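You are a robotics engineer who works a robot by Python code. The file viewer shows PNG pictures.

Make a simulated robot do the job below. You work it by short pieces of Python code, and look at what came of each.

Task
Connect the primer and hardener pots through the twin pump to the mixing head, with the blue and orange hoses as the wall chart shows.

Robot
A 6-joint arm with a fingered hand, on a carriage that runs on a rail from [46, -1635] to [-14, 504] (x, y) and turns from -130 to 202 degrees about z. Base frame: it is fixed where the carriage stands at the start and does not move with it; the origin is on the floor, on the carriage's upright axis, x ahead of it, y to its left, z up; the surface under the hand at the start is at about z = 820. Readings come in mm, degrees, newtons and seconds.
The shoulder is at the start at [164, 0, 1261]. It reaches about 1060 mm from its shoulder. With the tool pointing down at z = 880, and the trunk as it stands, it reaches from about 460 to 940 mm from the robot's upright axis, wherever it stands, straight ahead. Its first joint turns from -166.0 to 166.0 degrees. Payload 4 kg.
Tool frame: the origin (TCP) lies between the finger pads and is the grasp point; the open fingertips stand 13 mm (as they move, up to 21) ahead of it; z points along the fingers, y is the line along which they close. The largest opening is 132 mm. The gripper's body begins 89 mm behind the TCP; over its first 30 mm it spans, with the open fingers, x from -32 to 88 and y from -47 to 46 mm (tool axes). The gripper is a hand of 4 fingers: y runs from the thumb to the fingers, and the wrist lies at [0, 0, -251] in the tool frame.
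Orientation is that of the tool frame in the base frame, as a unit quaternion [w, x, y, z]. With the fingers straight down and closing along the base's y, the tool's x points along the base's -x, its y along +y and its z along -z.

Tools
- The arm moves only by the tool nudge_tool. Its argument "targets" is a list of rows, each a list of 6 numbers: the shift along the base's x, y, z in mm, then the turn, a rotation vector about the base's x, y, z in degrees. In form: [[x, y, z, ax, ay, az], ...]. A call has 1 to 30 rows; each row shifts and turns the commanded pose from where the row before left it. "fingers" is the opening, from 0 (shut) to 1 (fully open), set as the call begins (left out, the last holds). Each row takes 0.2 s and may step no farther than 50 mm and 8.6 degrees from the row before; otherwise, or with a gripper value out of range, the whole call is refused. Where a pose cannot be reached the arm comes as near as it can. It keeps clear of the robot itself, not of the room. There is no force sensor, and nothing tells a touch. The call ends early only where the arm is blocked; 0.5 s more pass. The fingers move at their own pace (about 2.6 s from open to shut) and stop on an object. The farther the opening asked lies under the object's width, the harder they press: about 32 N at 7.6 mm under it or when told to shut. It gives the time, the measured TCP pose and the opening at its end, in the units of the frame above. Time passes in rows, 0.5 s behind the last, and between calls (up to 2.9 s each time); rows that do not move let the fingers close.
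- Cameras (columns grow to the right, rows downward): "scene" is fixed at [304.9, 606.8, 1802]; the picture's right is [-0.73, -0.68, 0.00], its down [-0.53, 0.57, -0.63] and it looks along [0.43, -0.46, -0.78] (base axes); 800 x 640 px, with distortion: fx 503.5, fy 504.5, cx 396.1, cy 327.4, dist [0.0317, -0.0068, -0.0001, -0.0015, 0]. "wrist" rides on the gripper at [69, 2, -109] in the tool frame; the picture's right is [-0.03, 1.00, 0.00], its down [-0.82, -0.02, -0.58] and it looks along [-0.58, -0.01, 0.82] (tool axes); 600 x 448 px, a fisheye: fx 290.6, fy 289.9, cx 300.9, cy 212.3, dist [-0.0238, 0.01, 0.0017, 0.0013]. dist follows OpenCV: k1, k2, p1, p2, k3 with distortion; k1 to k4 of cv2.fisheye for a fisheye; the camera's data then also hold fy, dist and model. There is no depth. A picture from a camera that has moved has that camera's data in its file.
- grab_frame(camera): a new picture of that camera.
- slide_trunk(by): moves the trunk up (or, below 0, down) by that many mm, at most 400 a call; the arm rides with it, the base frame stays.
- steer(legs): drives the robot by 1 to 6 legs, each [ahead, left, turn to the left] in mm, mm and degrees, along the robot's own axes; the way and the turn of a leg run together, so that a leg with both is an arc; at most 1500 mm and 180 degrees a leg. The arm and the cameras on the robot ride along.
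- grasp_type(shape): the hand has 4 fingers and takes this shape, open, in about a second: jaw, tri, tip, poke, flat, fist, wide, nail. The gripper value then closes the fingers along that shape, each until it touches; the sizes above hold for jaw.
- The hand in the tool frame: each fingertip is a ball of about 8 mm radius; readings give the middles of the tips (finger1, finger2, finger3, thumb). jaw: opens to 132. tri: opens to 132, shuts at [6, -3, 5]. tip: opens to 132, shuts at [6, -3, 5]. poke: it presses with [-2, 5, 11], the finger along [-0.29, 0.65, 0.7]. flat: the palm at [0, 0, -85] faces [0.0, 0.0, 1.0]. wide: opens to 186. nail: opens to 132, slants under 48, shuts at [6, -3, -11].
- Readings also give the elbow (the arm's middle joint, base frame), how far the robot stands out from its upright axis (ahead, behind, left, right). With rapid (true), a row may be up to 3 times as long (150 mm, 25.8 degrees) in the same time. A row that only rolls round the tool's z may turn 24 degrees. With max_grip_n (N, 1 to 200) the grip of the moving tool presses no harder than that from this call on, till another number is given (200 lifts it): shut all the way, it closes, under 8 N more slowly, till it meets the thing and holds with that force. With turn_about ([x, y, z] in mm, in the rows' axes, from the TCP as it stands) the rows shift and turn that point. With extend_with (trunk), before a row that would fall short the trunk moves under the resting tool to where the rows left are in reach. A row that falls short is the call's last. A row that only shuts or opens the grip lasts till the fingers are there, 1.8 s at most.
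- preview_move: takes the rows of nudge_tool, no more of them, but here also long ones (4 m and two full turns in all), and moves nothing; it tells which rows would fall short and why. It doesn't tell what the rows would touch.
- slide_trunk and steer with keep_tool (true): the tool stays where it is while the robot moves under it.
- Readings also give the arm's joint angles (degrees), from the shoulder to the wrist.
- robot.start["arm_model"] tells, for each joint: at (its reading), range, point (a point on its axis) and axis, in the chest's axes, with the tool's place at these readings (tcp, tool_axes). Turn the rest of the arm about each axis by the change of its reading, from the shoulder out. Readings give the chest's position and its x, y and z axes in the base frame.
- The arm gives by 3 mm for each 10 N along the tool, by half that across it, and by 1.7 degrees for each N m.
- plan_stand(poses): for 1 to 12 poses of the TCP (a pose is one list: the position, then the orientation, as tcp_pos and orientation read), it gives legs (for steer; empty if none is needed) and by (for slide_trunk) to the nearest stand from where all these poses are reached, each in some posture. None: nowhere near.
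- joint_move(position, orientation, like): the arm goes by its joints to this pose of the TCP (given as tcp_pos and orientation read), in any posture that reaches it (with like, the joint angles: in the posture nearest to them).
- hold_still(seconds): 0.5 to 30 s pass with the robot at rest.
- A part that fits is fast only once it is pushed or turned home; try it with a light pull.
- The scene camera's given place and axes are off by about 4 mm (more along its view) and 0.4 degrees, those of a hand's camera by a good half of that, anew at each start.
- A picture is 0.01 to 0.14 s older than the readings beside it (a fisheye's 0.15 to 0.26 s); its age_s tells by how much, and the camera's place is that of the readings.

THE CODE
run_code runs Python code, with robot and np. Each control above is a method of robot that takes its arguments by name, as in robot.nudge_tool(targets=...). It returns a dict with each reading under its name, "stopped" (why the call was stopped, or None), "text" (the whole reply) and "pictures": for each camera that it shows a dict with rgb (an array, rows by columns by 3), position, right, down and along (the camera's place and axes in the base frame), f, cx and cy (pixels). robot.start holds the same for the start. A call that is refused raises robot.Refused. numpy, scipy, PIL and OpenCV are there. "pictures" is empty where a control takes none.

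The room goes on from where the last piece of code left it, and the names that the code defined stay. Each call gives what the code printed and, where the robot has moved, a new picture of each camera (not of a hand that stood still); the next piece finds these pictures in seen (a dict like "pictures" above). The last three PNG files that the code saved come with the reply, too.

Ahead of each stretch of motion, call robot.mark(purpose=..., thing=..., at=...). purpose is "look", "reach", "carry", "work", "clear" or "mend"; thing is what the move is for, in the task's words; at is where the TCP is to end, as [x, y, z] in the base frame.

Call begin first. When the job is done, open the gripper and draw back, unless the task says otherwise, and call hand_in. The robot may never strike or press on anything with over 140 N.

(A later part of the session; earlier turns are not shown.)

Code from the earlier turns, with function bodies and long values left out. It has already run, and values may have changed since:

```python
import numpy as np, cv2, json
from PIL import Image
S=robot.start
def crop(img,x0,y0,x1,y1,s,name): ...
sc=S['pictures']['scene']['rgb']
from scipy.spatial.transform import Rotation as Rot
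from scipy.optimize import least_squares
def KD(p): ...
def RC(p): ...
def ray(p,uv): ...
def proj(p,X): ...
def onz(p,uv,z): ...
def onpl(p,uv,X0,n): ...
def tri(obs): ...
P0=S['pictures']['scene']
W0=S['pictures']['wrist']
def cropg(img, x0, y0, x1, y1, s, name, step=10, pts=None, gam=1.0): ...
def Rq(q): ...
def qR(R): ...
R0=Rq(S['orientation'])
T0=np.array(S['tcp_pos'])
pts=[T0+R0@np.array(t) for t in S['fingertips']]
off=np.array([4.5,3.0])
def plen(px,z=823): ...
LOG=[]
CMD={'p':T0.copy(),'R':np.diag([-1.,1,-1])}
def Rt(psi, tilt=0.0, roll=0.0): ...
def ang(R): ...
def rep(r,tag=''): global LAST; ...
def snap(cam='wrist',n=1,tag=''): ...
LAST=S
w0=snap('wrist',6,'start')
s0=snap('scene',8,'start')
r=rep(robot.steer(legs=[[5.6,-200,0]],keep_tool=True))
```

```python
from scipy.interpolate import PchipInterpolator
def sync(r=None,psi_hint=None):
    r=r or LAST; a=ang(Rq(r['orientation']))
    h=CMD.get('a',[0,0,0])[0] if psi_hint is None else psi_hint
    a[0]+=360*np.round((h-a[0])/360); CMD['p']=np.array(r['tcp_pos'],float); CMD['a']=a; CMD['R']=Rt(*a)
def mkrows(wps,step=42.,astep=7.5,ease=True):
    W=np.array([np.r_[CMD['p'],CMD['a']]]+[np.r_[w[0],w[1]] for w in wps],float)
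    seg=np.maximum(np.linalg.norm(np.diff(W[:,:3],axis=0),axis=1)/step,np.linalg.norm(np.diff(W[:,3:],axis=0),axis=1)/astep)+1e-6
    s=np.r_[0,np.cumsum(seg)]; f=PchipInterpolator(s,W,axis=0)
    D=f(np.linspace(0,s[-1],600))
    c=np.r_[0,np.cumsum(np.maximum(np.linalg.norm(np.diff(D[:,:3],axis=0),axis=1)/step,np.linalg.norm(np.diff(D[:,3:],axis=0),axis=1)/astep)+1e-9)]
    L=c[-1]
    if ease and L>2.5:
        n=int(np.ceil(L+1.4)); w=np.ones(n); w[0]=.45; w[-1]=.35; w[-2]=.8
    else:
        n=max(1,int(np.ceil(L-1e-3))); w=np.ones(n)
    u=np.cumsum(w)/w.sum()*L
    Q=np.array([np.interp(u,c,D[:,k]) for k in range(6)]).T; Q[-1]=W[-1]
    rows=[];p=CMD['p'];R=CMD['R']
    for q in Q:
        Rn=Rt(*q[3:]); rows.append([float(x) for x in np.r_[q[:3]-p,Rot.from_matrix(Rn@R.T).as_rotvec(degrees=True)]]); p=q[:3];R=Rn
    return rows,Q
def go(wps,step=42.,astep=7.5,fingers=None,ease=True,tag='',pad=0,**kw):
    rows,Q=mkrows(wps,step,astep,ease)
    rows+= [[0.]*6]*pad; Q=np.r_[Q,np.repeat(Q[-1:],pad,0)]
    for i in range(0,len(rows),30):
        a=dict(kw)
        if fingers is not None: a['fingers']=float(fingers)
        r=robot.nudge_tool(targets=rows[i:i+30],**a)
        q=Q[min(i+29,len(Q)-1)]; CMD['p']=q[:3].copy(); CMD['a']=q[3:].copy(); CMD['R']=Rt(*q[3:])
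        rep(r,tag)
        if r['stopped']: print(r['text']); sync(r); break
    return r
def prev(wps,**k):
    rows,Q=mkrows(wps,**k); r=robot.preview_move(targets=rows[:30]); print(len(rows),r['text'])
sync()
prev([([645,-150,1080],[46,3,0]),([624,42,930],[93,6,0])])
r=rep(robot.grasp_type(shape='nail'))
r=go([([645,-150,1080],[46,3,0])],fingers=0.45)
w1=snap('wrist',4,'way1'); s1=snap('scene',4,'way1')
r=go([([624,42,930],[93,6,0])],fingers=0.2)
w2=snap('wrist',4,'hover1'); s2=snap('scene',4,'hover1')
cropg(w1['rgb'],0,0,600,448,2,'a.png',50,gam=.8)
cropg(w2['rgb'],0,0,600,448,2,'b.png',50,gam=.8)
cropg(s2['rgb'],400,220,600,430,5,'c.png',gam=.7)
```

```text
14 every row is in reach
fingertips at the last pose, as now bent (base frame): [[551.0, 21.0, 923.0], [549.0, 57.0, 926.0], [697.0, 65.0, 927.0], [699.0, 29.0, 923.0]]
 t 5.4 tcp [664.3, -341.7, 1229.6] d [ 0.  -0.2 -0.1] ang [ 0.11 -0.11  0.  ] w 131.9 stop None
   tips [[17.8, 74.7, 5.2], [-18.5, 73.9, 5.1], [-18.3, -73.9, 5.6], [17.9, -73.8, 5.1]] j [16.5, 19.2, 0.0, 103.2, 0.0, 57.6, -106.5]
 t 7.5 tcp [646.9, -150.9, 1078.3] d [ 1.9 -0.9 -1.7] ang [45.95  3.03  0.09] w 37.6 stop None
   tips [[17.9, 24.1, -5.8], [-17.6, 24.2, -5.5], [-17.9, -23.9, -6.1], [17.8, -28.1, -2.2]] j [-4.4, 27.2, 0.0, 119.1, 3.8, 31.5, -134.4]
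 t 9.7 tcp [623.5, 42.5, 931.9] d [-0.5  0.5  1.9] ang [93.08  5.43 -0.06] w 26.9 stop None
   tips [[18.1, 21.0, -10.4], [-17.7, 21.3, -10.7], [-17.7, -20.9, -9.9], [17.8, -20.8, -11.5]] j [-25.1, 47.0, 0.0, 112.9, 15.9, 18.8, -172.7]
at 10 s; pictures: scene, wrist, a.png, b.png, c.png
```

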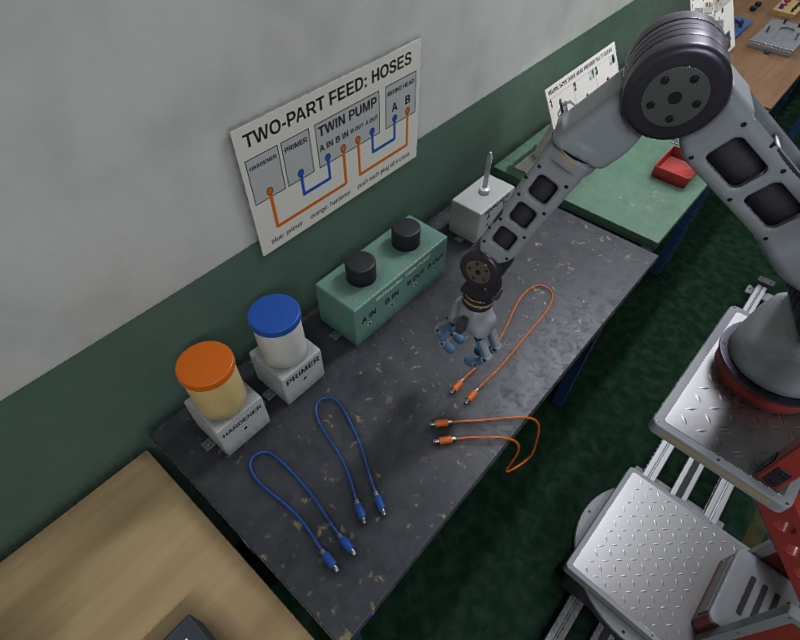

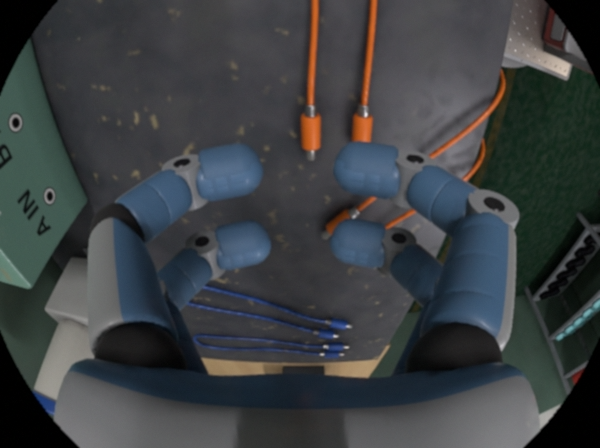

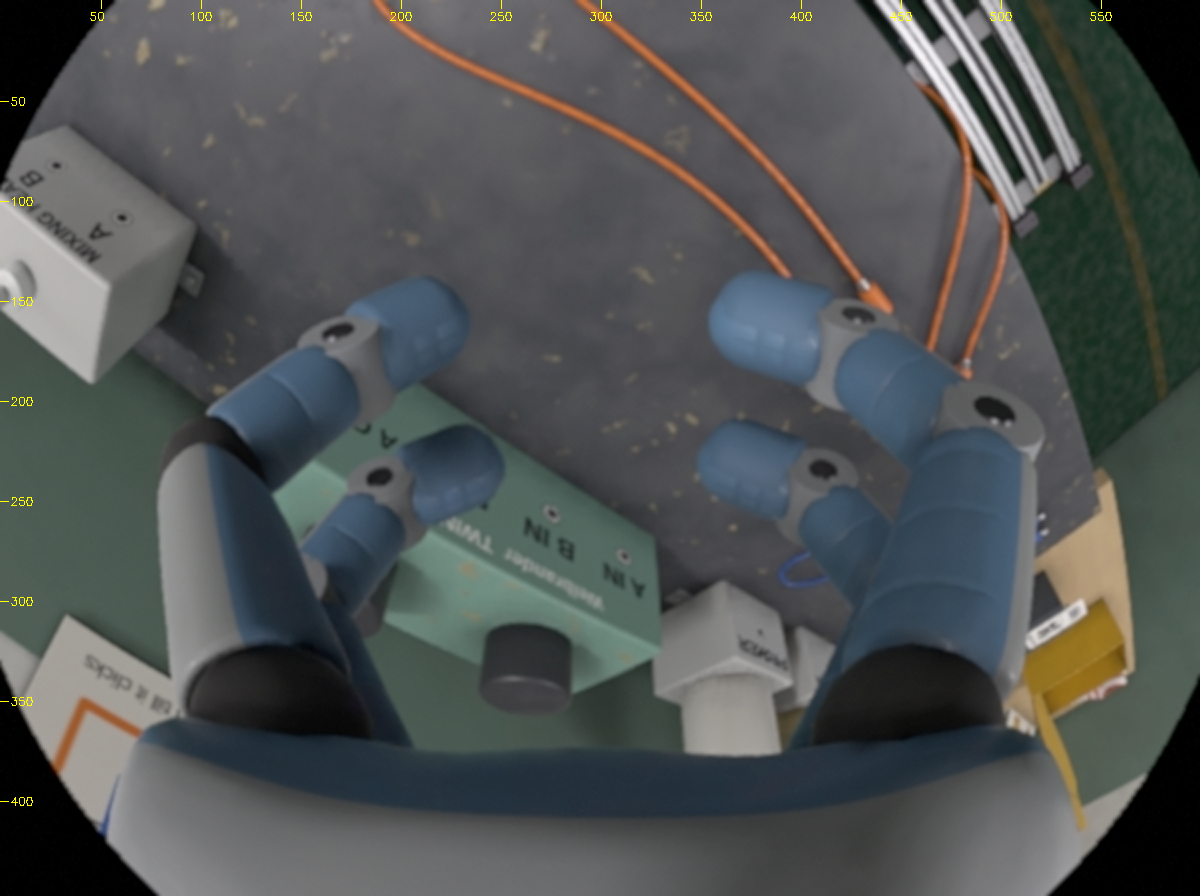

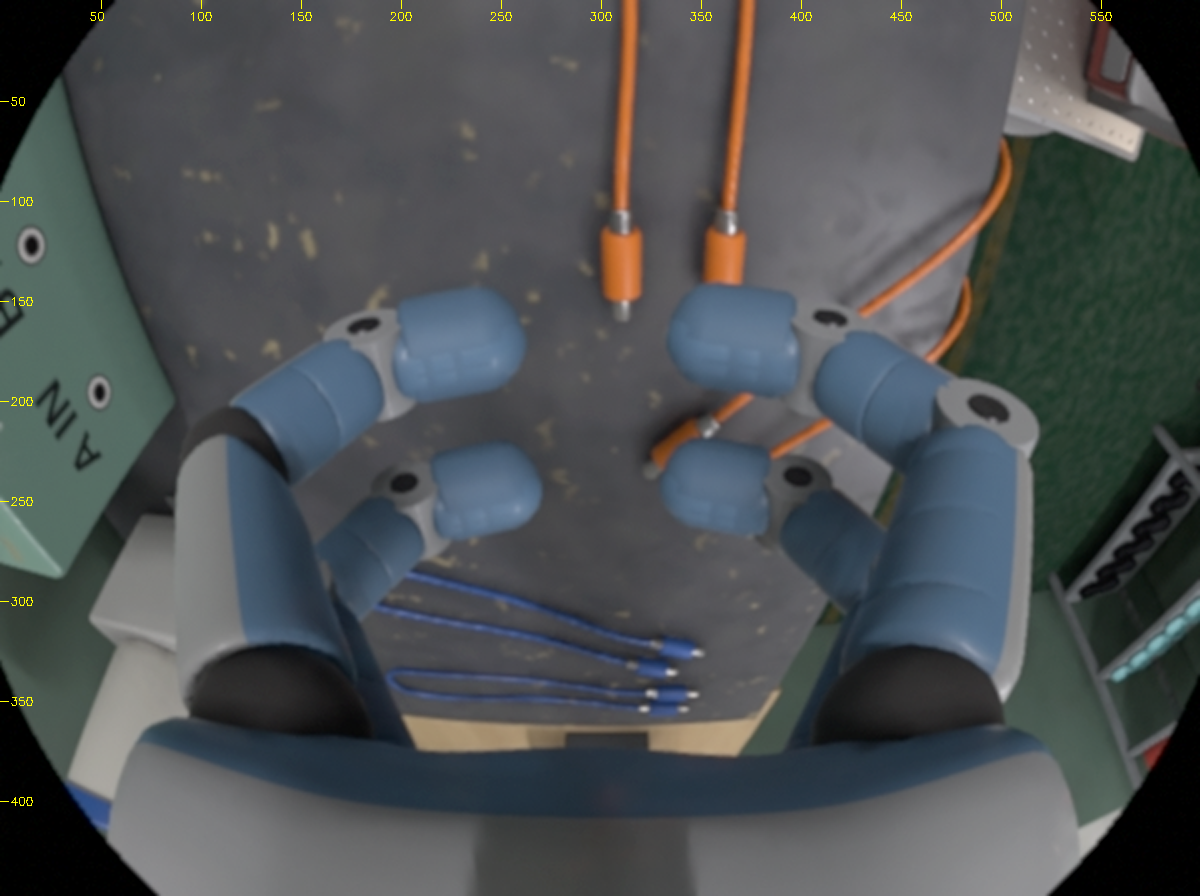

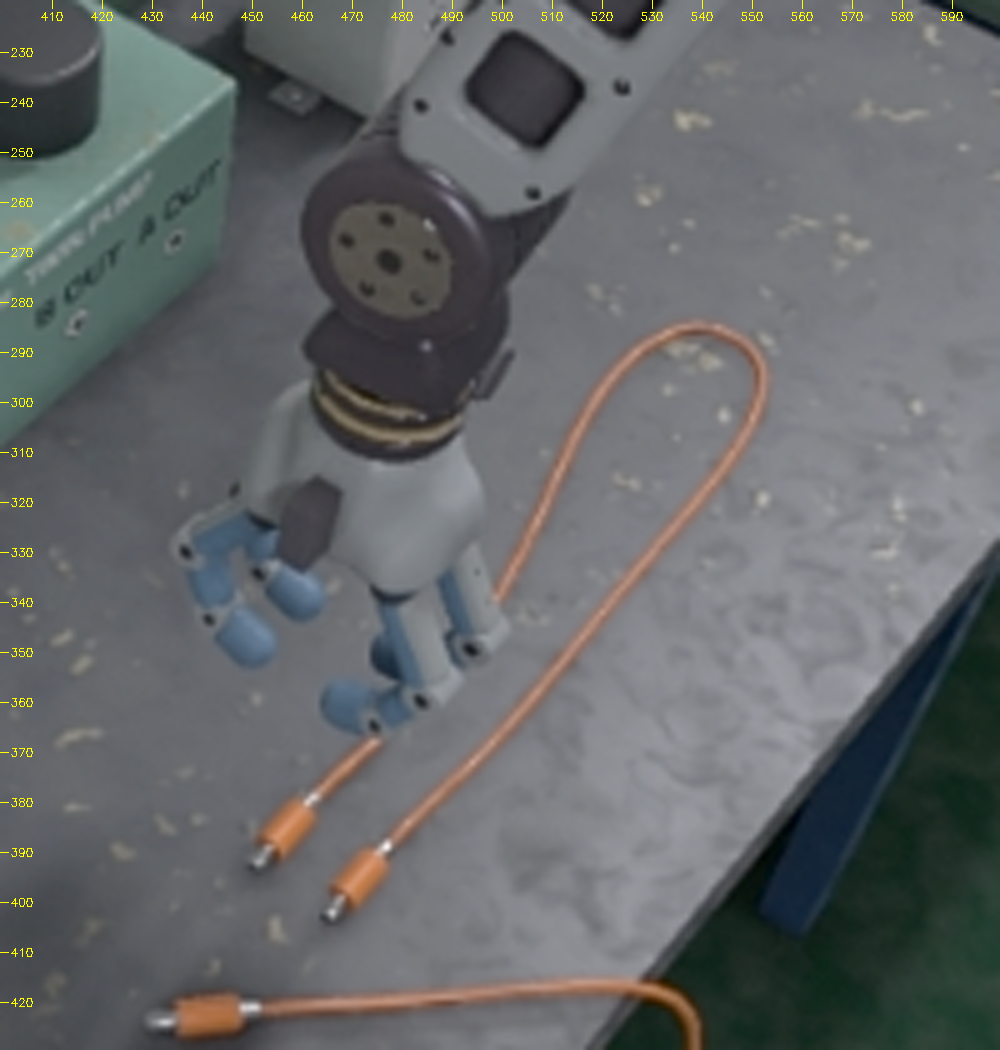

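```python
for p in LOG:
    if p['cam']=='wrist':
        print(p['tag'],p['R'].T@(p['position']-p['T']),Rot.from_matrix(p['R'].T@RC(p).T).as_rotvec(degrees=True),p['age_s'])
GX=np.arange(440,900,1.0); GY=np.arange(-700,600,1.0)
def rect(p,z=820,gx=GX,gy=GY):
    X,Y=np.meshgrid(gx,gy,indexing='ij'); Pw=np.c_[X.ravel(),Y.ravel(),np.full(X.size,z)]
    uv=proj(p,Pw).astype(np.float32).reshape(len(gx),len(gy),2)
    return cv2.remap(p['rgb'],uv[...,0],uv[...,1],cv2.INTER_CUBIC)
ims=[rect(p)[::-1,::-1] for p in (s0,w0,w1,w2)]
Image.fromarray(np.vstack(ims[:2])).save('a.png'); Image.fromarray(np.vstack(ims[2:])).save('b.png')
```

```text
start [  68.28    1.3  -109.74] [-27.29 -28.05  88.29] 0.218
way1 [  67.26    1.65 -109.7 ] [-27.27 -28.22  88.36] 0.213
hover1 [  69.48    1.96 -109.17] [-27.31 -28.06  88.39] 0.204
at 10 s; pictures: a.png, b.png
```

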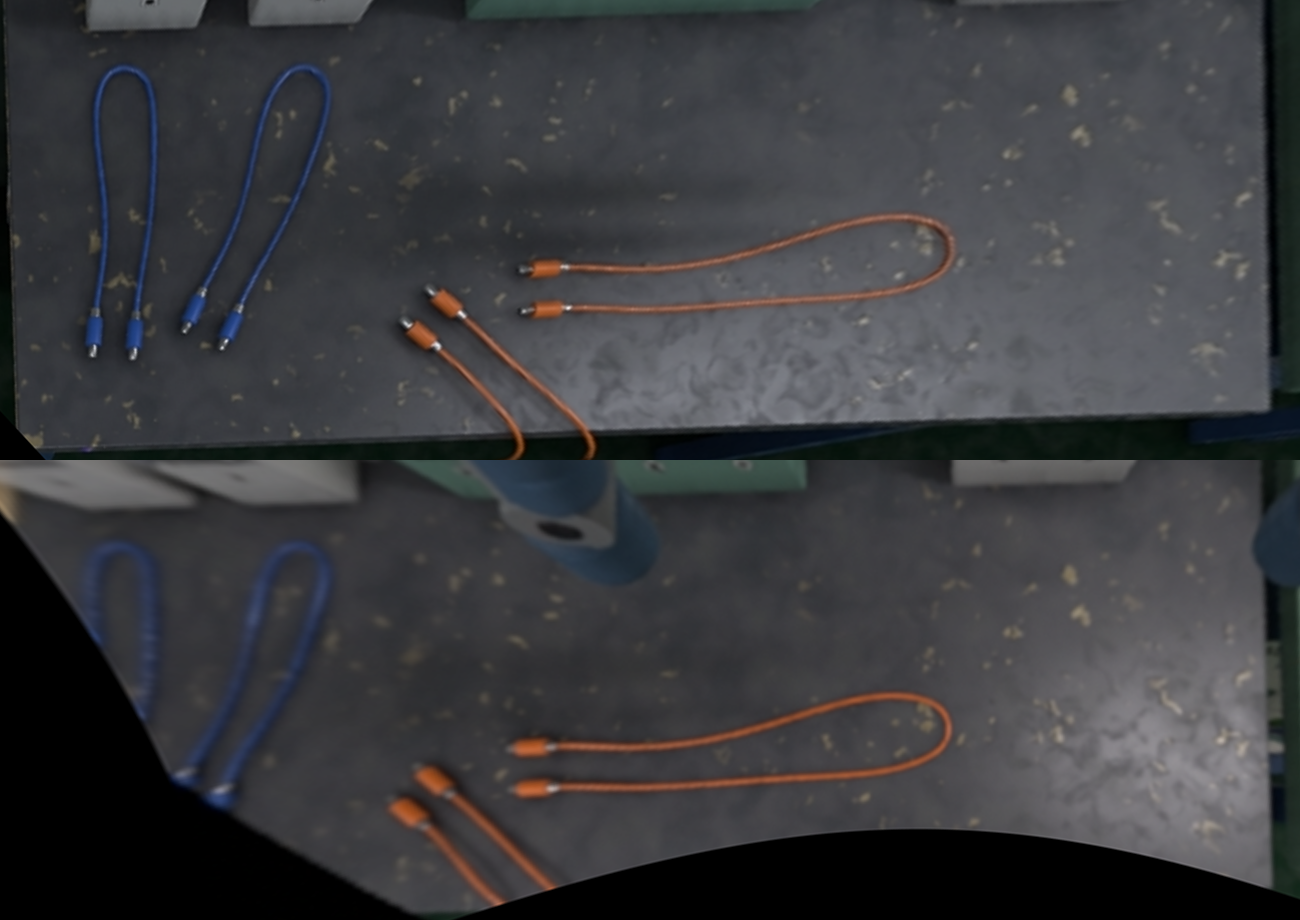

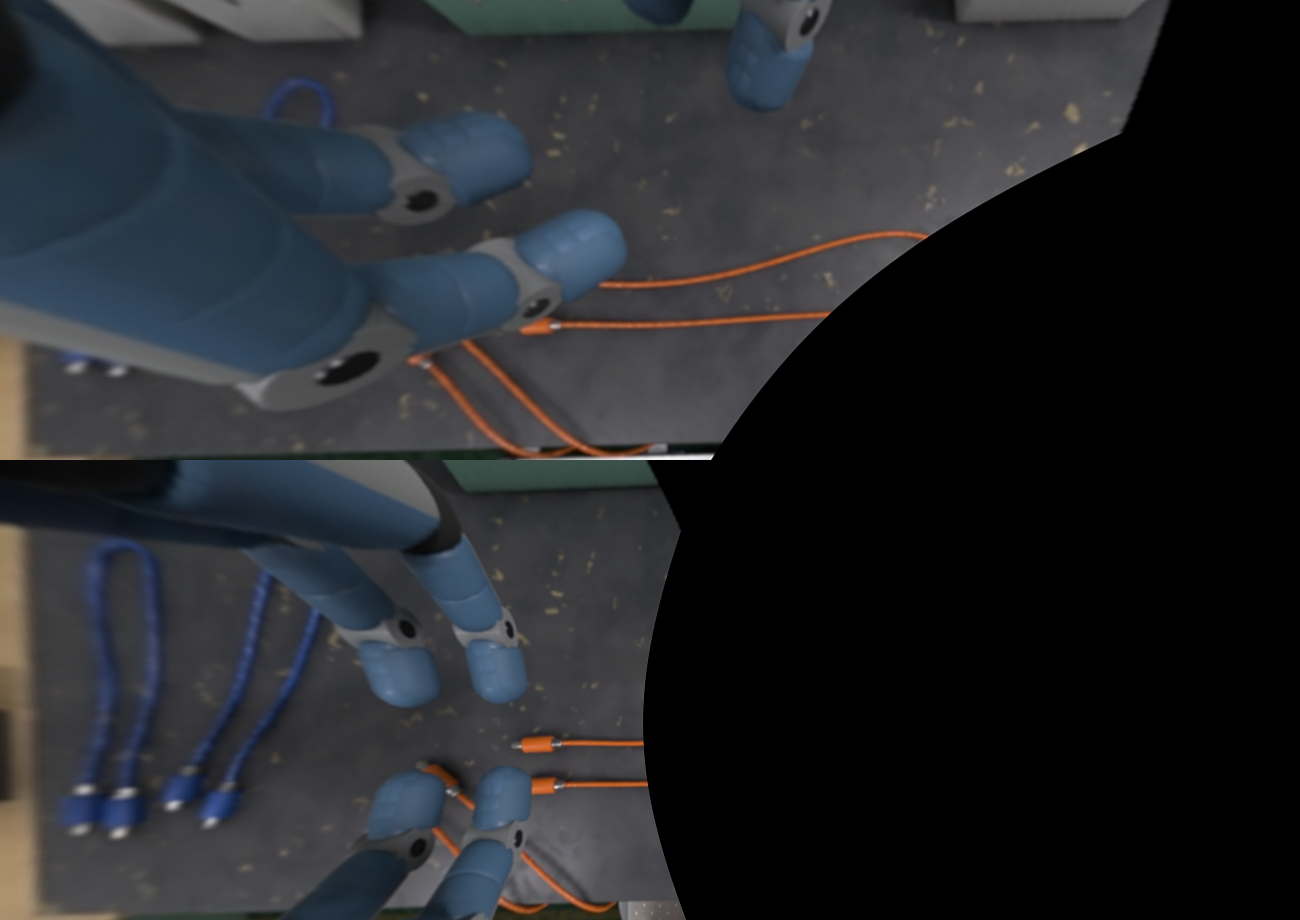

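```python
from scipy import ndimage as ndi
from scipy.sparse import lil_matrix
CAL={'he':np.zeros(6),'sc':np.zeros(6),'zt':820.}
def corr(p,he=None,sc=None,own=None):
    q=dict(p); M=RC(p)
    d=(CAL['he'] if he is None else he) if p['model']=='fisheye' else (CAL['sc'] if sc is None else sc)
    q['position']=p['position']+M.T@d[:3]; M2=(M.T@Rot.from_rotvec(np.radians(d[3:])).as_matrix()).T
    if own is not None:
        q['position']=q['position']+own[:3]; M2=(Rot.from_rotvec(np.radians(own[3:])).as_matrix()@M2.T).T
    q['right'],q['down'],q['along']=M2; return q
def feat(im):
    f=im.astype(np.float32); g=f[...,0]*.9+f[...,1]*.6-f[...,2]*.9
    h=cv2.GaussianBlur(g,(0,0),1.6)-cv2.GaussianBlur(g,(0,0),7)
    mx=f.max(2);mn=f.min(2); r,gg,b=f[...,0],f[...,1],f[...,2]
    bad=((b-r)>22)|((r-gg)>28)|((gg-r)>12)|(mx<22)|(mn>165)
    return h,ndi.binary_dilation(ndi.binary_opening(bad,iterations=1),iterations=5)
GX=np.arange(440,900,1.0); GY=np.arange(-700,600,1.0)
REFC=dict(s0); REF,RB=feat(rect(REFC)); HP=15
en=cv2.GaussianBlur(np.maximum(REF,0)**2,(0,0),3); mxm=(en==ndi.maximum_filter(en,19))&(en>6)
FI=[(i,j) for i,j in zip(*np.nonzero(mxm)) if HP+25<i<len(GX)-HP-28 and HP+25<j<len(GY)-HP-25 and GX[i]>490-0.028*GY[j] and not RB[i-HP:i+HP+1,j-HP:j+HP+1].any()]
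FUV=proj(REFC,np.array([[GX[i],GY[j],820] for i,j in FI])); print(len(FI))
def match(p,win=24,thr=.75,own=None):
    q=corr(p,own=own); h,bad=feat(rect(q,CAL['zt'])); out=[]
    sc_=corr(s0); Href,_=REFH
    for k,uv in enumerate(FUV):
        X=onz(sc_,uv,CAL['zt']); i=int(round(X[0]-GX[0])); j=int(round(X[1]-GY[0]))
        if min(i,j)<HP+win or i+HP+win>=len(GX) or j+HP+win>=len(GY): continue
        dist=np.linalg.norm(X-q['position']); el=(q['position'][2]-X[2])/dist
        if p['model']=='fisheye' and dist/290/el>4.0: continue
        T=Href[i-HP:i+HP+1,j-HP:j+HP+1]; Wd=h[i-HP-win:i+HP+win+1,j-HP-win:j+HP+win+1]
        c=cv2.matchTemplate(Wd,T,cv2.TM_CCOEFF_NORMED); a,b=np.unravel_index(c.argmax(),c.shape)
        if c[a,b]<thr or a in(0,2*win) or b in(0,2*win): continue
        ii,jj=i+a-win,j+b-win
        if bad[ii-HP+3:ii+HP-2,jj-HP+3:jj+HP-2].any(): continue
        da=(c[a-1,b]-c[a+1,b])/2/(c[a-1,b]-2*c[a,b]+c[a+1,b]); db=(c[a,b-1]-c[a,b+1])/2/(c[a,b-1]-2*c[a,b]+c[a,b+1])
        Y=X+[a-win+da,b-win+db,0]; u=proj(q,Y)
        if 3<u[0]<p['rgb'].shape[1]-3 and 3<u[1]<p['rgb'].shape[0]-3: out.append((k,u,Y-X))
    return out
REFH=feat(rect(corr(s0),CAL['zt']))
for p in (w0,w1,w2):
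    m=match(p); D=np.array([x[2] for x in m]); med=np.median(D,0); p['m']=[x for x in m if np.linalg.norm(x[2]-med)<8]; print(p['tag'],len(m),len(p['m']),med,D.std(0))
def BA(views,sp=0.5,sa=0.06,verbose=True):
    ks=sorted({k for p in views for k,_,_ in p['m']}); idx={k:i for i,k in enumerate(ks)}
    F0=np.array([onz(corr(s0),FUV[k],CAL['zt'])[:2] for k in ks]); nv=len(views)
    I=[np.array([idx[k] for k,_,_ in p['m']],int) for p in views]; U=[np.array([u for _,u,_ in p['m']]).reshape(-1,2) for p in views]
    def res(x):
        he,scc,zt=x[:6],x[6:12],x[12]; own=x[13:13+6*nv].reshape(nv,6); F=np.c_[x[13+6*nv:].reshape(-1,2),np.full(len(ks),zt)]
        o=[he/np.array([2.5]*3+[.3]*3),scc/np.array([5,5,8,.5,.5,.5]),[(zt-820)/5],(own/np.array([sp]*3+[sa]*3)).ravel(),((proj(corr(s0,sc=scc),F)-FUV[ks])/.25).ravel()]
        for p,i,u,w in zip(views,I,U,own):
            if len(i):
                d=np.linalg.norm(F[i]-p['position'],axis=1); sg=np.hypot(.25,.35*290/d)
                o.append(((proj(corr(p,he=he,own=w),F[i])-u)/sg[:,None]).ravel())
        return np.concatenate(o)
    x0=np.r_[CAL['he'],CAL['sc'],CAL['zt'],np.zeros(6*nv),F0.ravel()]
    s=least_squares(res,x0,loss='soft_l1',f_scale=1.5,max_nfev=30); x=s.x
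    sd=np.sqrt(np.diag(np.linalg.inv(s.jac.T@s.jac)))
    CAL.update(he=x[:6],sc=x[6:12],zt=x[12],F={k:x[13+6*nv:].reshape(-1,2)[i] for k,i in idx.items()})
    for p,w in zip(views,x[13:13+6*nv].reshape(nv,6)): p['own']=w
    if verbose:
        print('he',x[:6],sd[:6]);print('sc',x[6:12],sd[6:12]);print('zt',x[12],sd[12],'rms',np.sqrt(np.mean(s.fun**2)))
        for p in views: print(p['tag'],len(p['m']),p['own'])
BA([w0,w1,w2]); REFH=feat(rect(corr(s0),CAL['zt']))
for p in (w0,w1,w2): p['m']=match(p,5,.7,p['own'])
BA([w0,w1,w2]); REFH=feat(rect(corr(s0),CAL['zt']))
```

```text
137
start 77 74 [-17.64  -0.89   0.  ] [4.93 1.99 0.  ]
way1 32 29 [-15.43  -2.71   0.  ] [9.   2.63 0.  ]
hover1 17 15 [-12.95  -2.1    0.  ] [6.35 5.43 0.  ]
he [ 0.04  1.88 -0.18 -0.37 -0.02 -0.11] [1.01 1.73 1.83 0.09 0.14 0.17]
sc [-0.23  3.97 -4.57 -0.14  0.39 -0.2 ] [2.96 2.54 4.34 0.08 0.14 0.17]
zt 819.7986741124333 2.488979577851452 rms 0.46348581888621554
start 74 [ 0.39  0.22  1.28 -0.01 -0.04  0.02]
way1 29 [-0.06  0.15 -0.19 -0.07 -0.02  0.11]
hover1 15 [ 0.33 -0.31 -0.56  0.    0.06 -0.23]
he [ 1.72 -0.05 -0.87 -0.35 -0.15 -0.02] [0.97 1.61 1.82 0.09 0.14 0.17]
sc [ 1.76  3.59  4.55 -0.12  0.53 -0.09] [2.85 2.5  3.55 0.08 0.14 0.17]
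zt 821.8951073045408 2.403559541309644 rms 0.42241573669585325
start 76 [ 0.02 -0.07  0.25 -0.02  0.01  0.01]
way1 29 [-0.06  0.2  -0.29 -0.06 -0.01  0.11]
hover1 15 [ 0.06 -0.13  0.05  0.05  0.1  -0.2 ]
at 10 s; pictures: none, as the robot has not moved
```

```python
def C(p): return corr(p,own=p.get('own'))
q=C(w2)
for n,uv in dict(tip=(311,159.5),front=(310.5,149.5),rear=(310.5,114.5),fer=(311,105),hose=(312,60),l=(300.5,132),r=(320.5,132)).items(): print(n,onz(q,uv,829.5))
r=rep(robot.slide_trunk(by=-220,keep_tool=True)); print(r['chest position'],r['chest axes'])
r=rep(robot.grasp_type(shape='jaw'))
sync()
pl=onz(q,(310.5,132),829.5)
r=go([([pl[0]+1,pl[1]-22,880],[92,6,0])],step=6,astep=2,fingers=0.22,ease=False,pad=1)
w3=snap('wrist',4,'low1'); s3=snap('scene',4,'low1')
cropg(w3['rgb'],150,40,450,320,4,'a.png',20,gam=.8)
cropg(s3['rgb'],400,270,540,430,7,'b.png',gam=.7)
```

```text
tip [612.95  83.41 829.5 ]
front [613.73  74.03 829.5 ]
rear [614.89  43.58 829.5 ]
fer [614.8   35.82 829.5 ]
hose [615.33   1.06 829.5 ]
l [622.05  58.58 829.5 ]
r [606.61  58.13 829.5 ]
 t 10.1 tcp [623.8, 42.3, 932.1] d [-0.2  0.3  2.1] ang [93.08  5.43 -0.06] w 26.9 stop None
   tips [[18.1, 21.0, -10.4], [-17.7, 21.3, -10.7], [-17.7, -20.9, -9.9], [17.8, -20.8, -11.5]] j [-25.1, 46.9, 0.0, 112.9, 16.1, 18.7, -172.9]
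[169.0, -198.2, 1260.9] [[1.0, 0.0043, 0.0], [-0.0043, 1.0, 0.0], [0.0, 0.0, 1.0]]
 t 11.0 tcp [623.9, 42.3, 932.1] d [-0.1  0.3  2.1] ang [93.08  5.43 -0.06] w 126.7 stop None
   tips [[18.1, 72.7, 5.8], [-17.6, 72.5, 5.2], [-18.8, -73.1, 6.4], [17.1, -72.6, 6.8]] j [-25.1, 46.9, 0.0, 112.9, 16.1, 18.7, -172.8]
 t 13.6 tcp [617.8, 38.4, 880.1] d [2.46 2.02 0.1 ] ang [91.53  4.37 -0.22] w 28.6 stop None
   tips [[18.8, 22.2, 5.6], [-17.9, 22.3, 5.2], [-18.2, -21.8, 5.0], [18.3, -22.1, 5.3]] j [-25.6, 52.9, 0.0, 112.4, 17.5, 13.3, -172.7]
at 14 s; pictures: scene, wrist, a.png, b.png
```

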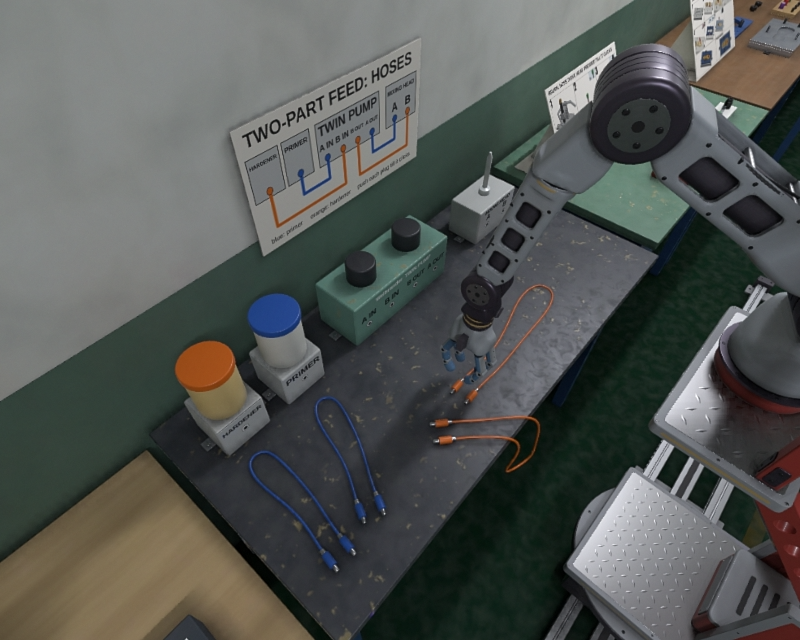

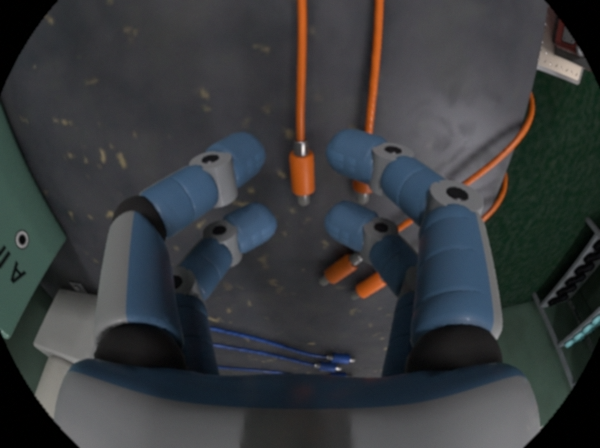

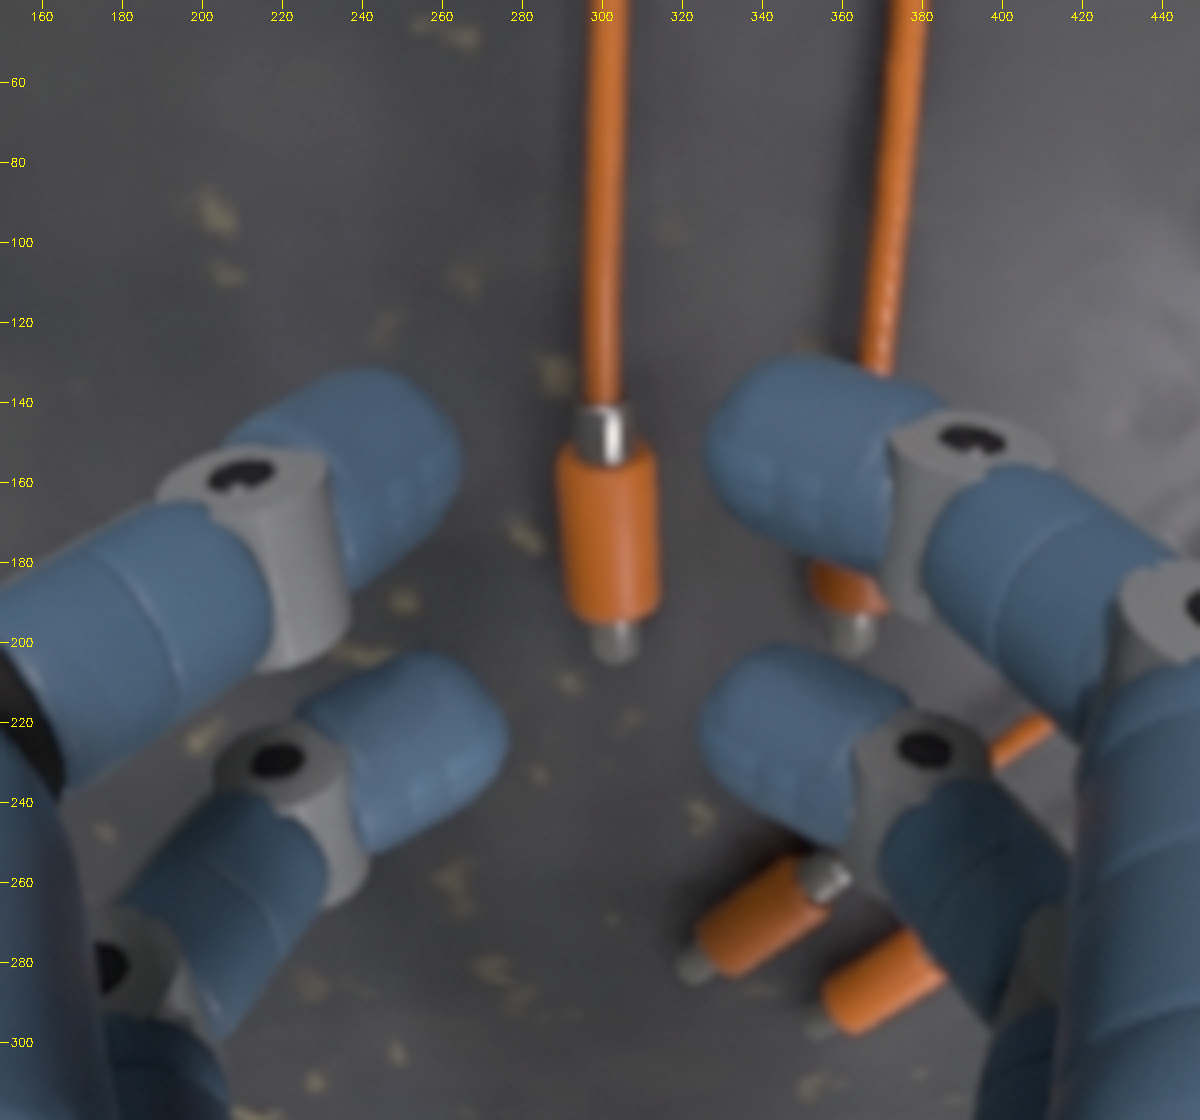

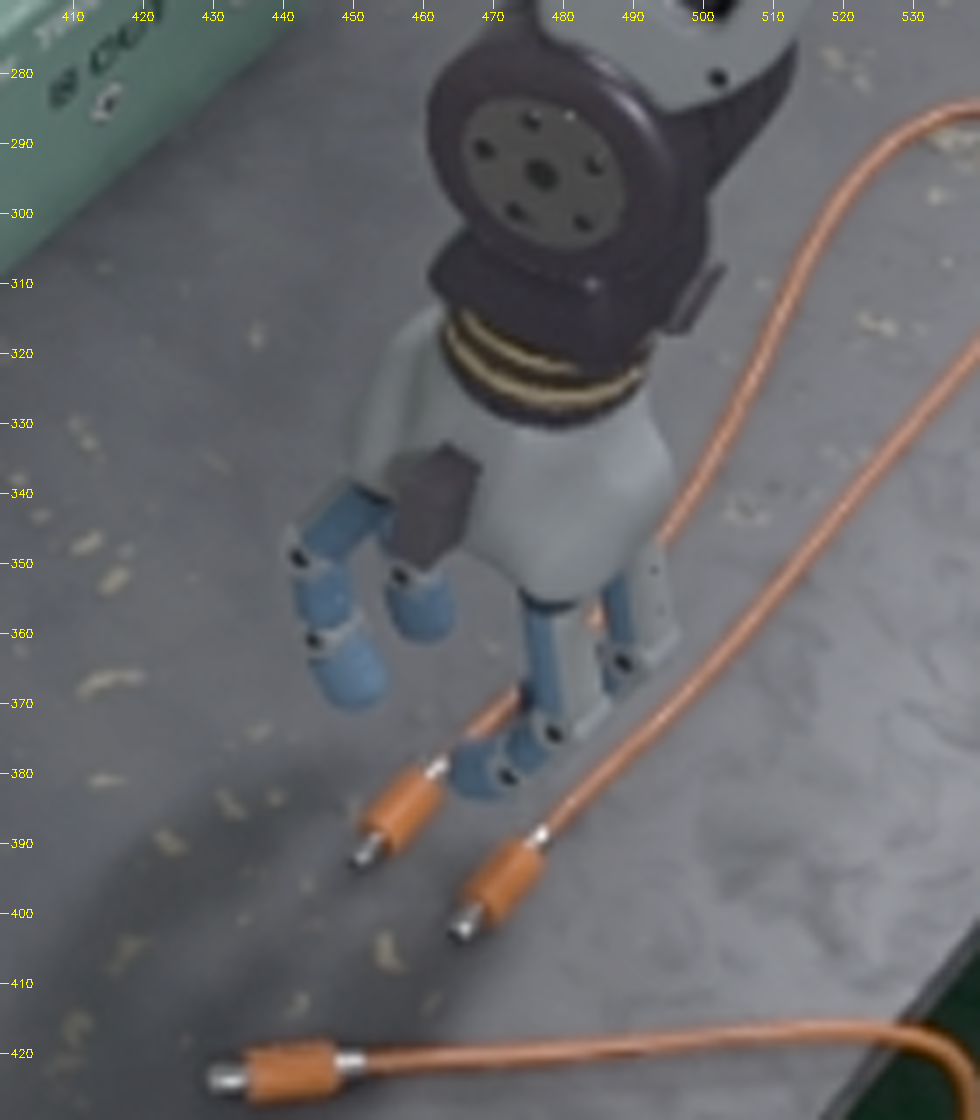

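```python
w3['m']=match(w3,5,.7); BA([w0,w1,w2,w3]); REFH=feat(rect(corr(s0),CAL['zt']))
print(w3['R'].T@(w3['position']-w3['T']))
q=C(w3)
for n,uv in dict(tip=(303.3,203),front=(302.8,192),rear=(301.2,154.5),fer=(300.5,143),hose=(300.8,80),l=(289.8,172),r=(314,172)).items(): print(n,onz(q,uv,CAL['zt']+8))
print(LAST['text'])
for t in (4,3,2,1):
    prev([([614,36,838],[91.5,t,0])],step=15)
```

```text
he [ 1.29  0.53 -0.71 -0.34 -0.16 -0.02] [0.88 1.56 1.8  0.08 0.14 0.17]
sc [ 0.8   3.71  3.65 -0.1   0.53 -0.08] [2.7  2.45 3.29 0.08 0.14 0.17]
zt 821.3340598520368 2.3117578952168203 rms 0.42466112104123416
start 76 [ 0.07 -0.05  0.31 -0.02  0.    0.  ]
way1 29 [-0.09  0.08 -0.45 -0.07  0.    0.09]
hover1 15 [ 0.14 -0.5  -0.2   0.02  0.11 -0.24]
low1 15 [-0.1   0.43  0.35  0.03 -0.01  0.02]
[  69.97    2.59 -108.56]
tip [614.26  82.45 829.33]
front [614.65  73.21 829.33]
rear [615.74  45.05 829.33]
fer [616.16  37.23 829.33]
hose [616.01  -1.43 829.33]
l [622.88  57.64 829.33]
r [607.69  57.59 829.33]
time_s: 13.6
tcp_pos: [617.8, 38.4, 880.1]
orientation: [-0.028, 0.716, -0.697, -0.026]
grip_width: 28.6
shape: jaw
fingertips: [[18.8, 22.2, 5.6], [-17.9, 22.3, 5.2], [-18.2, -21.8, 5.0], [18.3, -22.1, 5.3]]
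joint angles: [-25.6, 52.9, 0.0, 112.4, 17.5, 13.3, -172.7]
elbow: [495.6, -39.4, 1480.7]
joints allow a turn about the tool's z of: [350.0, 0.0]
trunk travel left (down, up): [-575.0, 53.0]
robot x, y, heading: [4.6, -201.3, 0.1]
stands out: [675.0, 300.0, 936.0, 1670.0]
chest position: [169.0, -198.2, 1260.9]
chest axes: [[1.0, 0.0043, 0.0], [-0.0043, 1.0, 0.0], [0.0, 0.0, 1.0]]
5 every row is in reach
fingertips at the last pose, as now bent (base frame): [[592.0, 18.0, 831.0], [591.0, 54.0, 834.0], [635.0, 55.0, 834.0], [636.0, 19.0, 831.0]]
5 every row is in reach
fingertips at the last pose, as now bent (base frame): [[592.0, 18.0, 831.0], [591.0, 54.0, 833.0], [635.0, 55.0, 833.0], [636.0, 19.0, 831.0]]
5 every row is in reach
fingertips at the last pose, as now bent (base frame): [[592.0, 18.0, 832.0], [591.0, 54.0, 833.0], [635.0, 55.0, 833.0], [636.0, 19.0, 832.0]]
5 every row is in reach
fingertips at the last pose, as now bent (base frame): [[592.0, 17.0, 832.0], [591.0, 53.0, 833.0], [635.0, 54.0, 833.0], [636.0, 18.0, 832.0]]
at 14 s; pictures: scene, wrist
```

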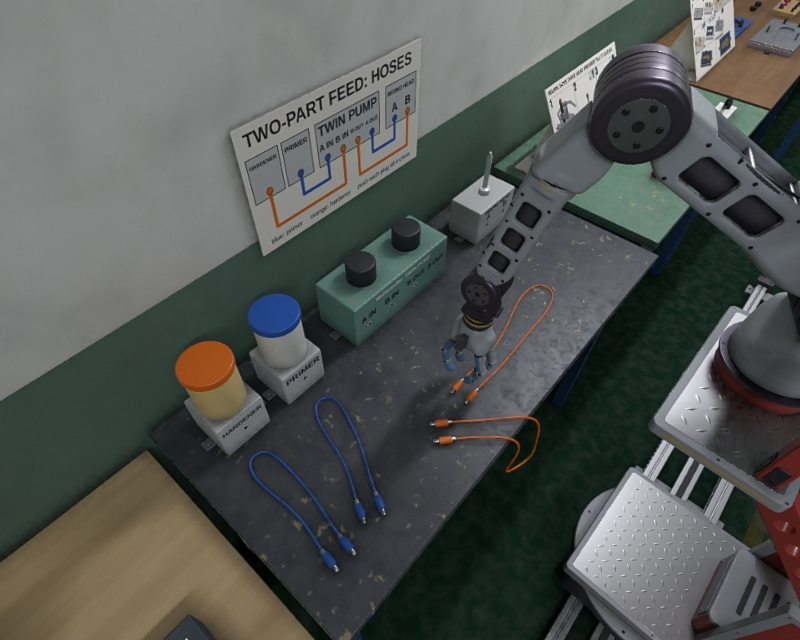

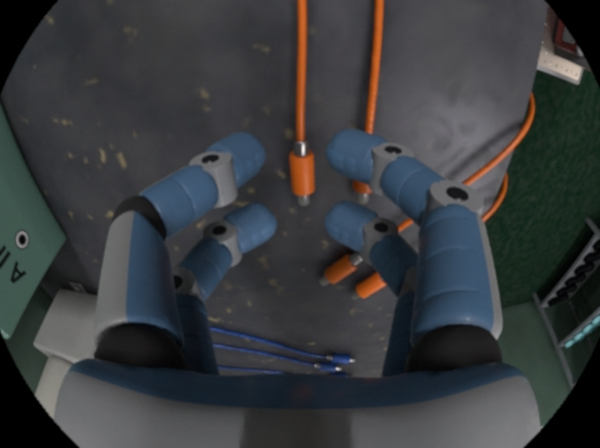

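```python
sync()
r=go([([616,36.5,864],[91.5,2,0])],step=10,fingers=0.2)
r=rep(robot.slide_trunk(by=-220,keep_tool=True)); print(r['text'])
w4=snap('wrist',4,'low2'); print(w4['R'].T@(w4['position']-w4['T']))
cropg(w4['rgb'],200,80,400,280,5,'a.png',20,gam=.8)
```

```text
t 14.5 tcp [613.4, 34.1, 860.8] d [-2.6 -2.4 -3.2] ang [91.71  3.41  0.27] w 26.7 stop None
   tips [[18.0, 21.4, 4.5], [-17.3, 20.4, 4.7], [-17.8, -20.7, 4.8], [16.9, -20.2, 4.4]] j [-25.7, 55.1, 0.0, 111.6, 14.8, 12.5, -170.1]
 t 18.2 tcp [612.6, 34.3, 864.2] d [-3.4 -2.2  0.2] ang [91.55  3.41  0.28] w 26.7 stop None
   tips [[18.0, 21.4, 4.5], [-17.3, 20.4, 4.7], [-17.8, -20.7, 4.8], [16.9, -20.2, 4.4]] j [-34.7, 18.2, 0.0, 134.6, 6.9, 25.7, -152.8]
time_s: 18.2
tcp_pos: [612.6, 34.3, 864.2]
orientation: [-0.019, 0.716, -0.697, -0.023]
grip_width: 26.7
shape: jaw
fingertips: [[18.0, 21.4, 4.5], [-17.3, 20.4, 4.7], [-17.8, -20.7, 4.8], [16.9, -20.2, 4.4]]
joint angles: [-34.7, 18.2, 0.0, 134.6, 6.9, 25.7, -152.8]
elbow: [442.8, -99.2, 1428.9]
trunk travel left (down, up): [-355.0, 273.0]
robot x, y, heading: [4.6, -201.3, 0.1]
stands out: [672.0, 300.0, 936.0, 1670.0]
chest position: [305.1, -197.4, 1040.3]
chest axes: [[1.0, 0.0043, 0.0001], [-0.0043, 1.0, 0.0], [-0.0001, 0.0, 1.0]]
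[  70.14    1.08 -109.26]
at 18 s; pictures: scene, wrist, a.png
```

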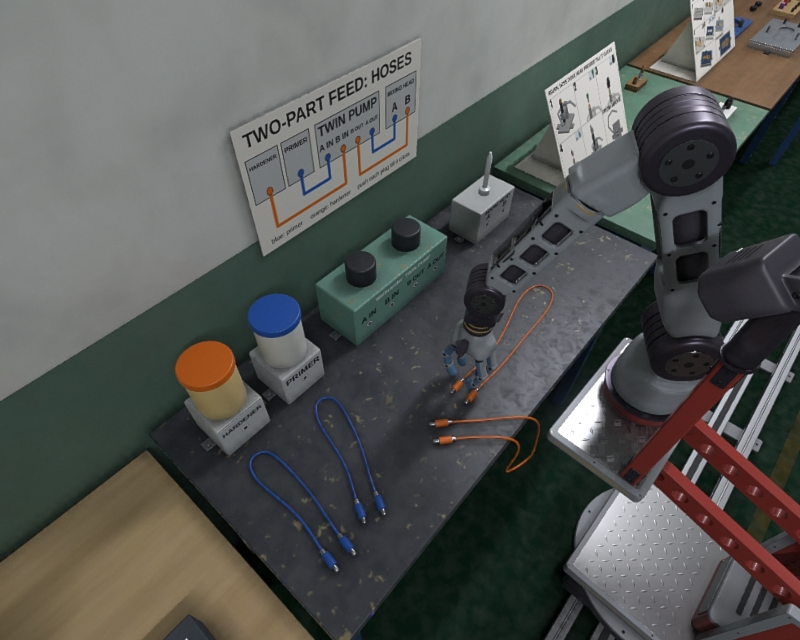

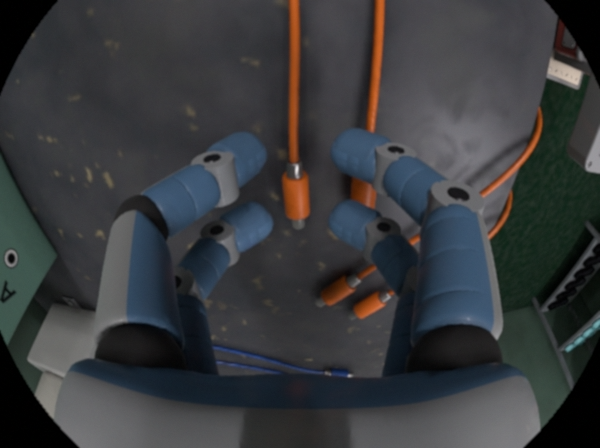

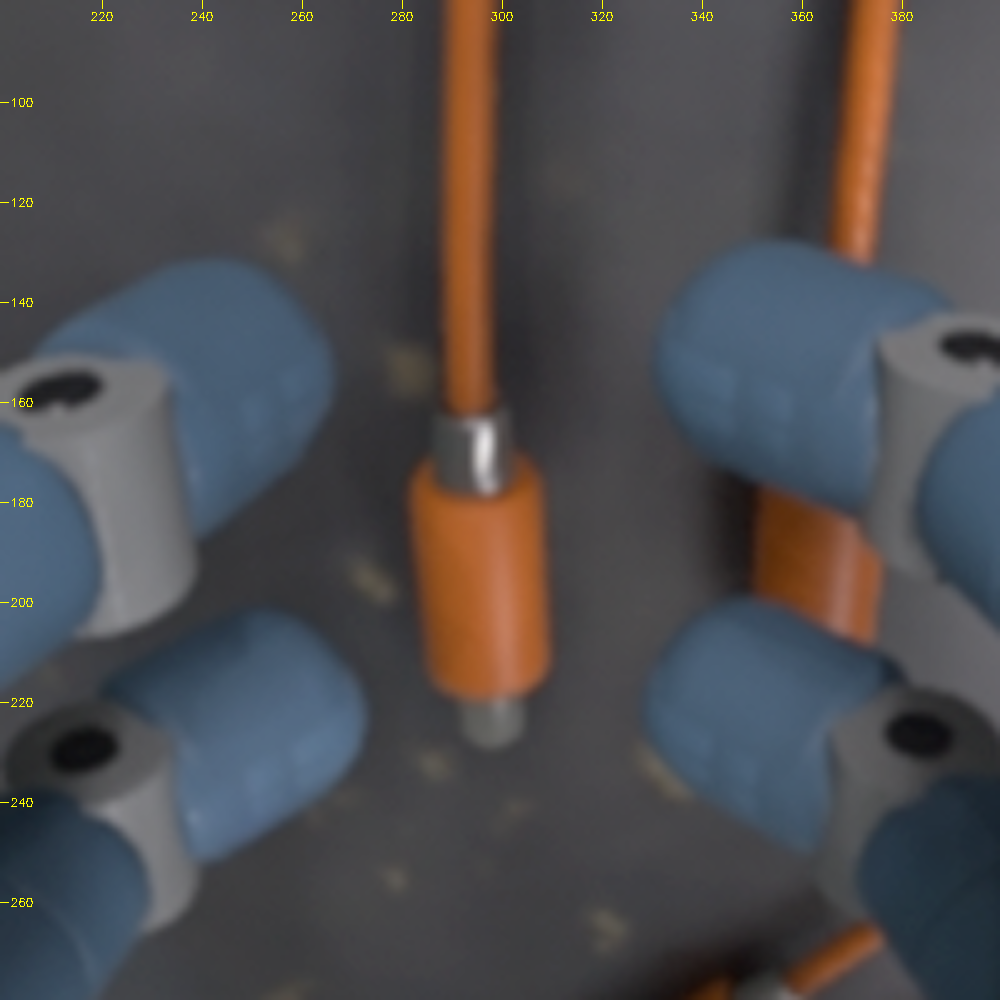

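```python
HEP=np.array([69.1,1.7,-109.3]); HER=Rot.from_rotvec(np.radians([-27.29,-28.1,88.35])).as_matrix()
def CT():
    q=dict(w0); q['position']=HEP.copy(); q['right'],q['down'],q['along']=HER.T; return corr(q)
def toolpose(p):
    q=corr(p,he=np.zeros(6),own=p.get('own')); R=RC(q).T@HER.T; return q['position']-R@HEP,R
print(proj(CT(),[[18,0,5],[-18,0,5],[18,21,5],[18,-21,5],[-18,21,5],[-18,-21,5]]))
w4['m']=match(w4,5,.7); BA([w0,w1,w2,w3,w4]); REFH=feat(rect(corr(s0),CAL['zt']))
T,R=toolpose(w4); print(T,ang(R),w4['T'])
q=C(w4)
for n,uv in dict(tip=(298,225),front=(297.3,213.5),rear=(295,177),fer=(294,165),hose=(293.6,100),l=(283,195),r=(309,195)).items():
    X=onz(q,uv,CAL['zt']+7.6); print(n,X,R.T@(X-T))
s4=snap('scene',3)
for z in (760,800,840): print(z,[onz(corr(s4),uv,z) for uv in [(549,433),(624,339),(637,499)]])
cropg(s4['rgb'],500,280,760,540,4,'a.png',20,gam=.7)
```

```text
[[298.16 153.38]
 [300.55 219.95]
 [346.57 152.73]
 [250.15 155.17]
 [342.6  219.03]
 [258.74 220.74]]
he [ 1.64  0.77 -0.73 -0.28 -0.17 -0.03] [0.85 1.57 1.81 0.07 0.14 0.17]
sc [ 0.97  3.62  5.95 -0.08  0.57 -0.07] [2.68 2.43 3.26 0.08 0.14 0.17]
zt 822.2364095515666 2.327466352507637 rms 0.4517762066963166
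start 76 [ 0.06  0.    0.22 -0.02 -0.   -0.01]
way1 29 [-0.06  0.02 -0.34 -0.06 -0.    0.07]
hover1 15 [ 0.15 -0.78  0.14  0.04  0.12 -0.29]
low1 15 [ 0.01  0.08  0.75  0.06 -0.   -0.02]
low2 20 [-0.14  0.52 -0.8  -0.05 -0.02  0.09]
[613.05  33.77 863.27] [91.54  3.39  0.32] [612.6  34.3 864.2]
tip [613.85  81.55 829.84] [-45.68  -2.27  36.19]
front [614.21  72.03 829.84] [-36.17  -2.37  35.63]
rear [615.27  45.4  829.84] [-9.57 -2.72 34.05]
fer [615.72  37.56 829.84] [-1.74 -2.96 33.58]
hose [615.45   0.14 829.84] [35.6  -1.68 31.38]
l [622.52  57.89 829.84] [-21.84 -10.3   34.73]
r [607.18  57.97 829.84] [-22.32   5.03  34.85]
760 [array([406.96, -26.44, 760.  ]), array([ 409.77, -391.32,  760.  ]), array([194.3 , -21.78, 760.  ])]
800 [array([403.01,  -2.02, 800.  ]), array([ 405.72, -352.8 ,  800.  ]), array([198.57,   2.46, 800.  ])]
840 [array([399.06,  22.39, 840.  ]), array([ 401.66, -314.28,  840.  ]), array([202.84,  26.7 , 840.  ])]
at 18 s; pictures: a.png
```

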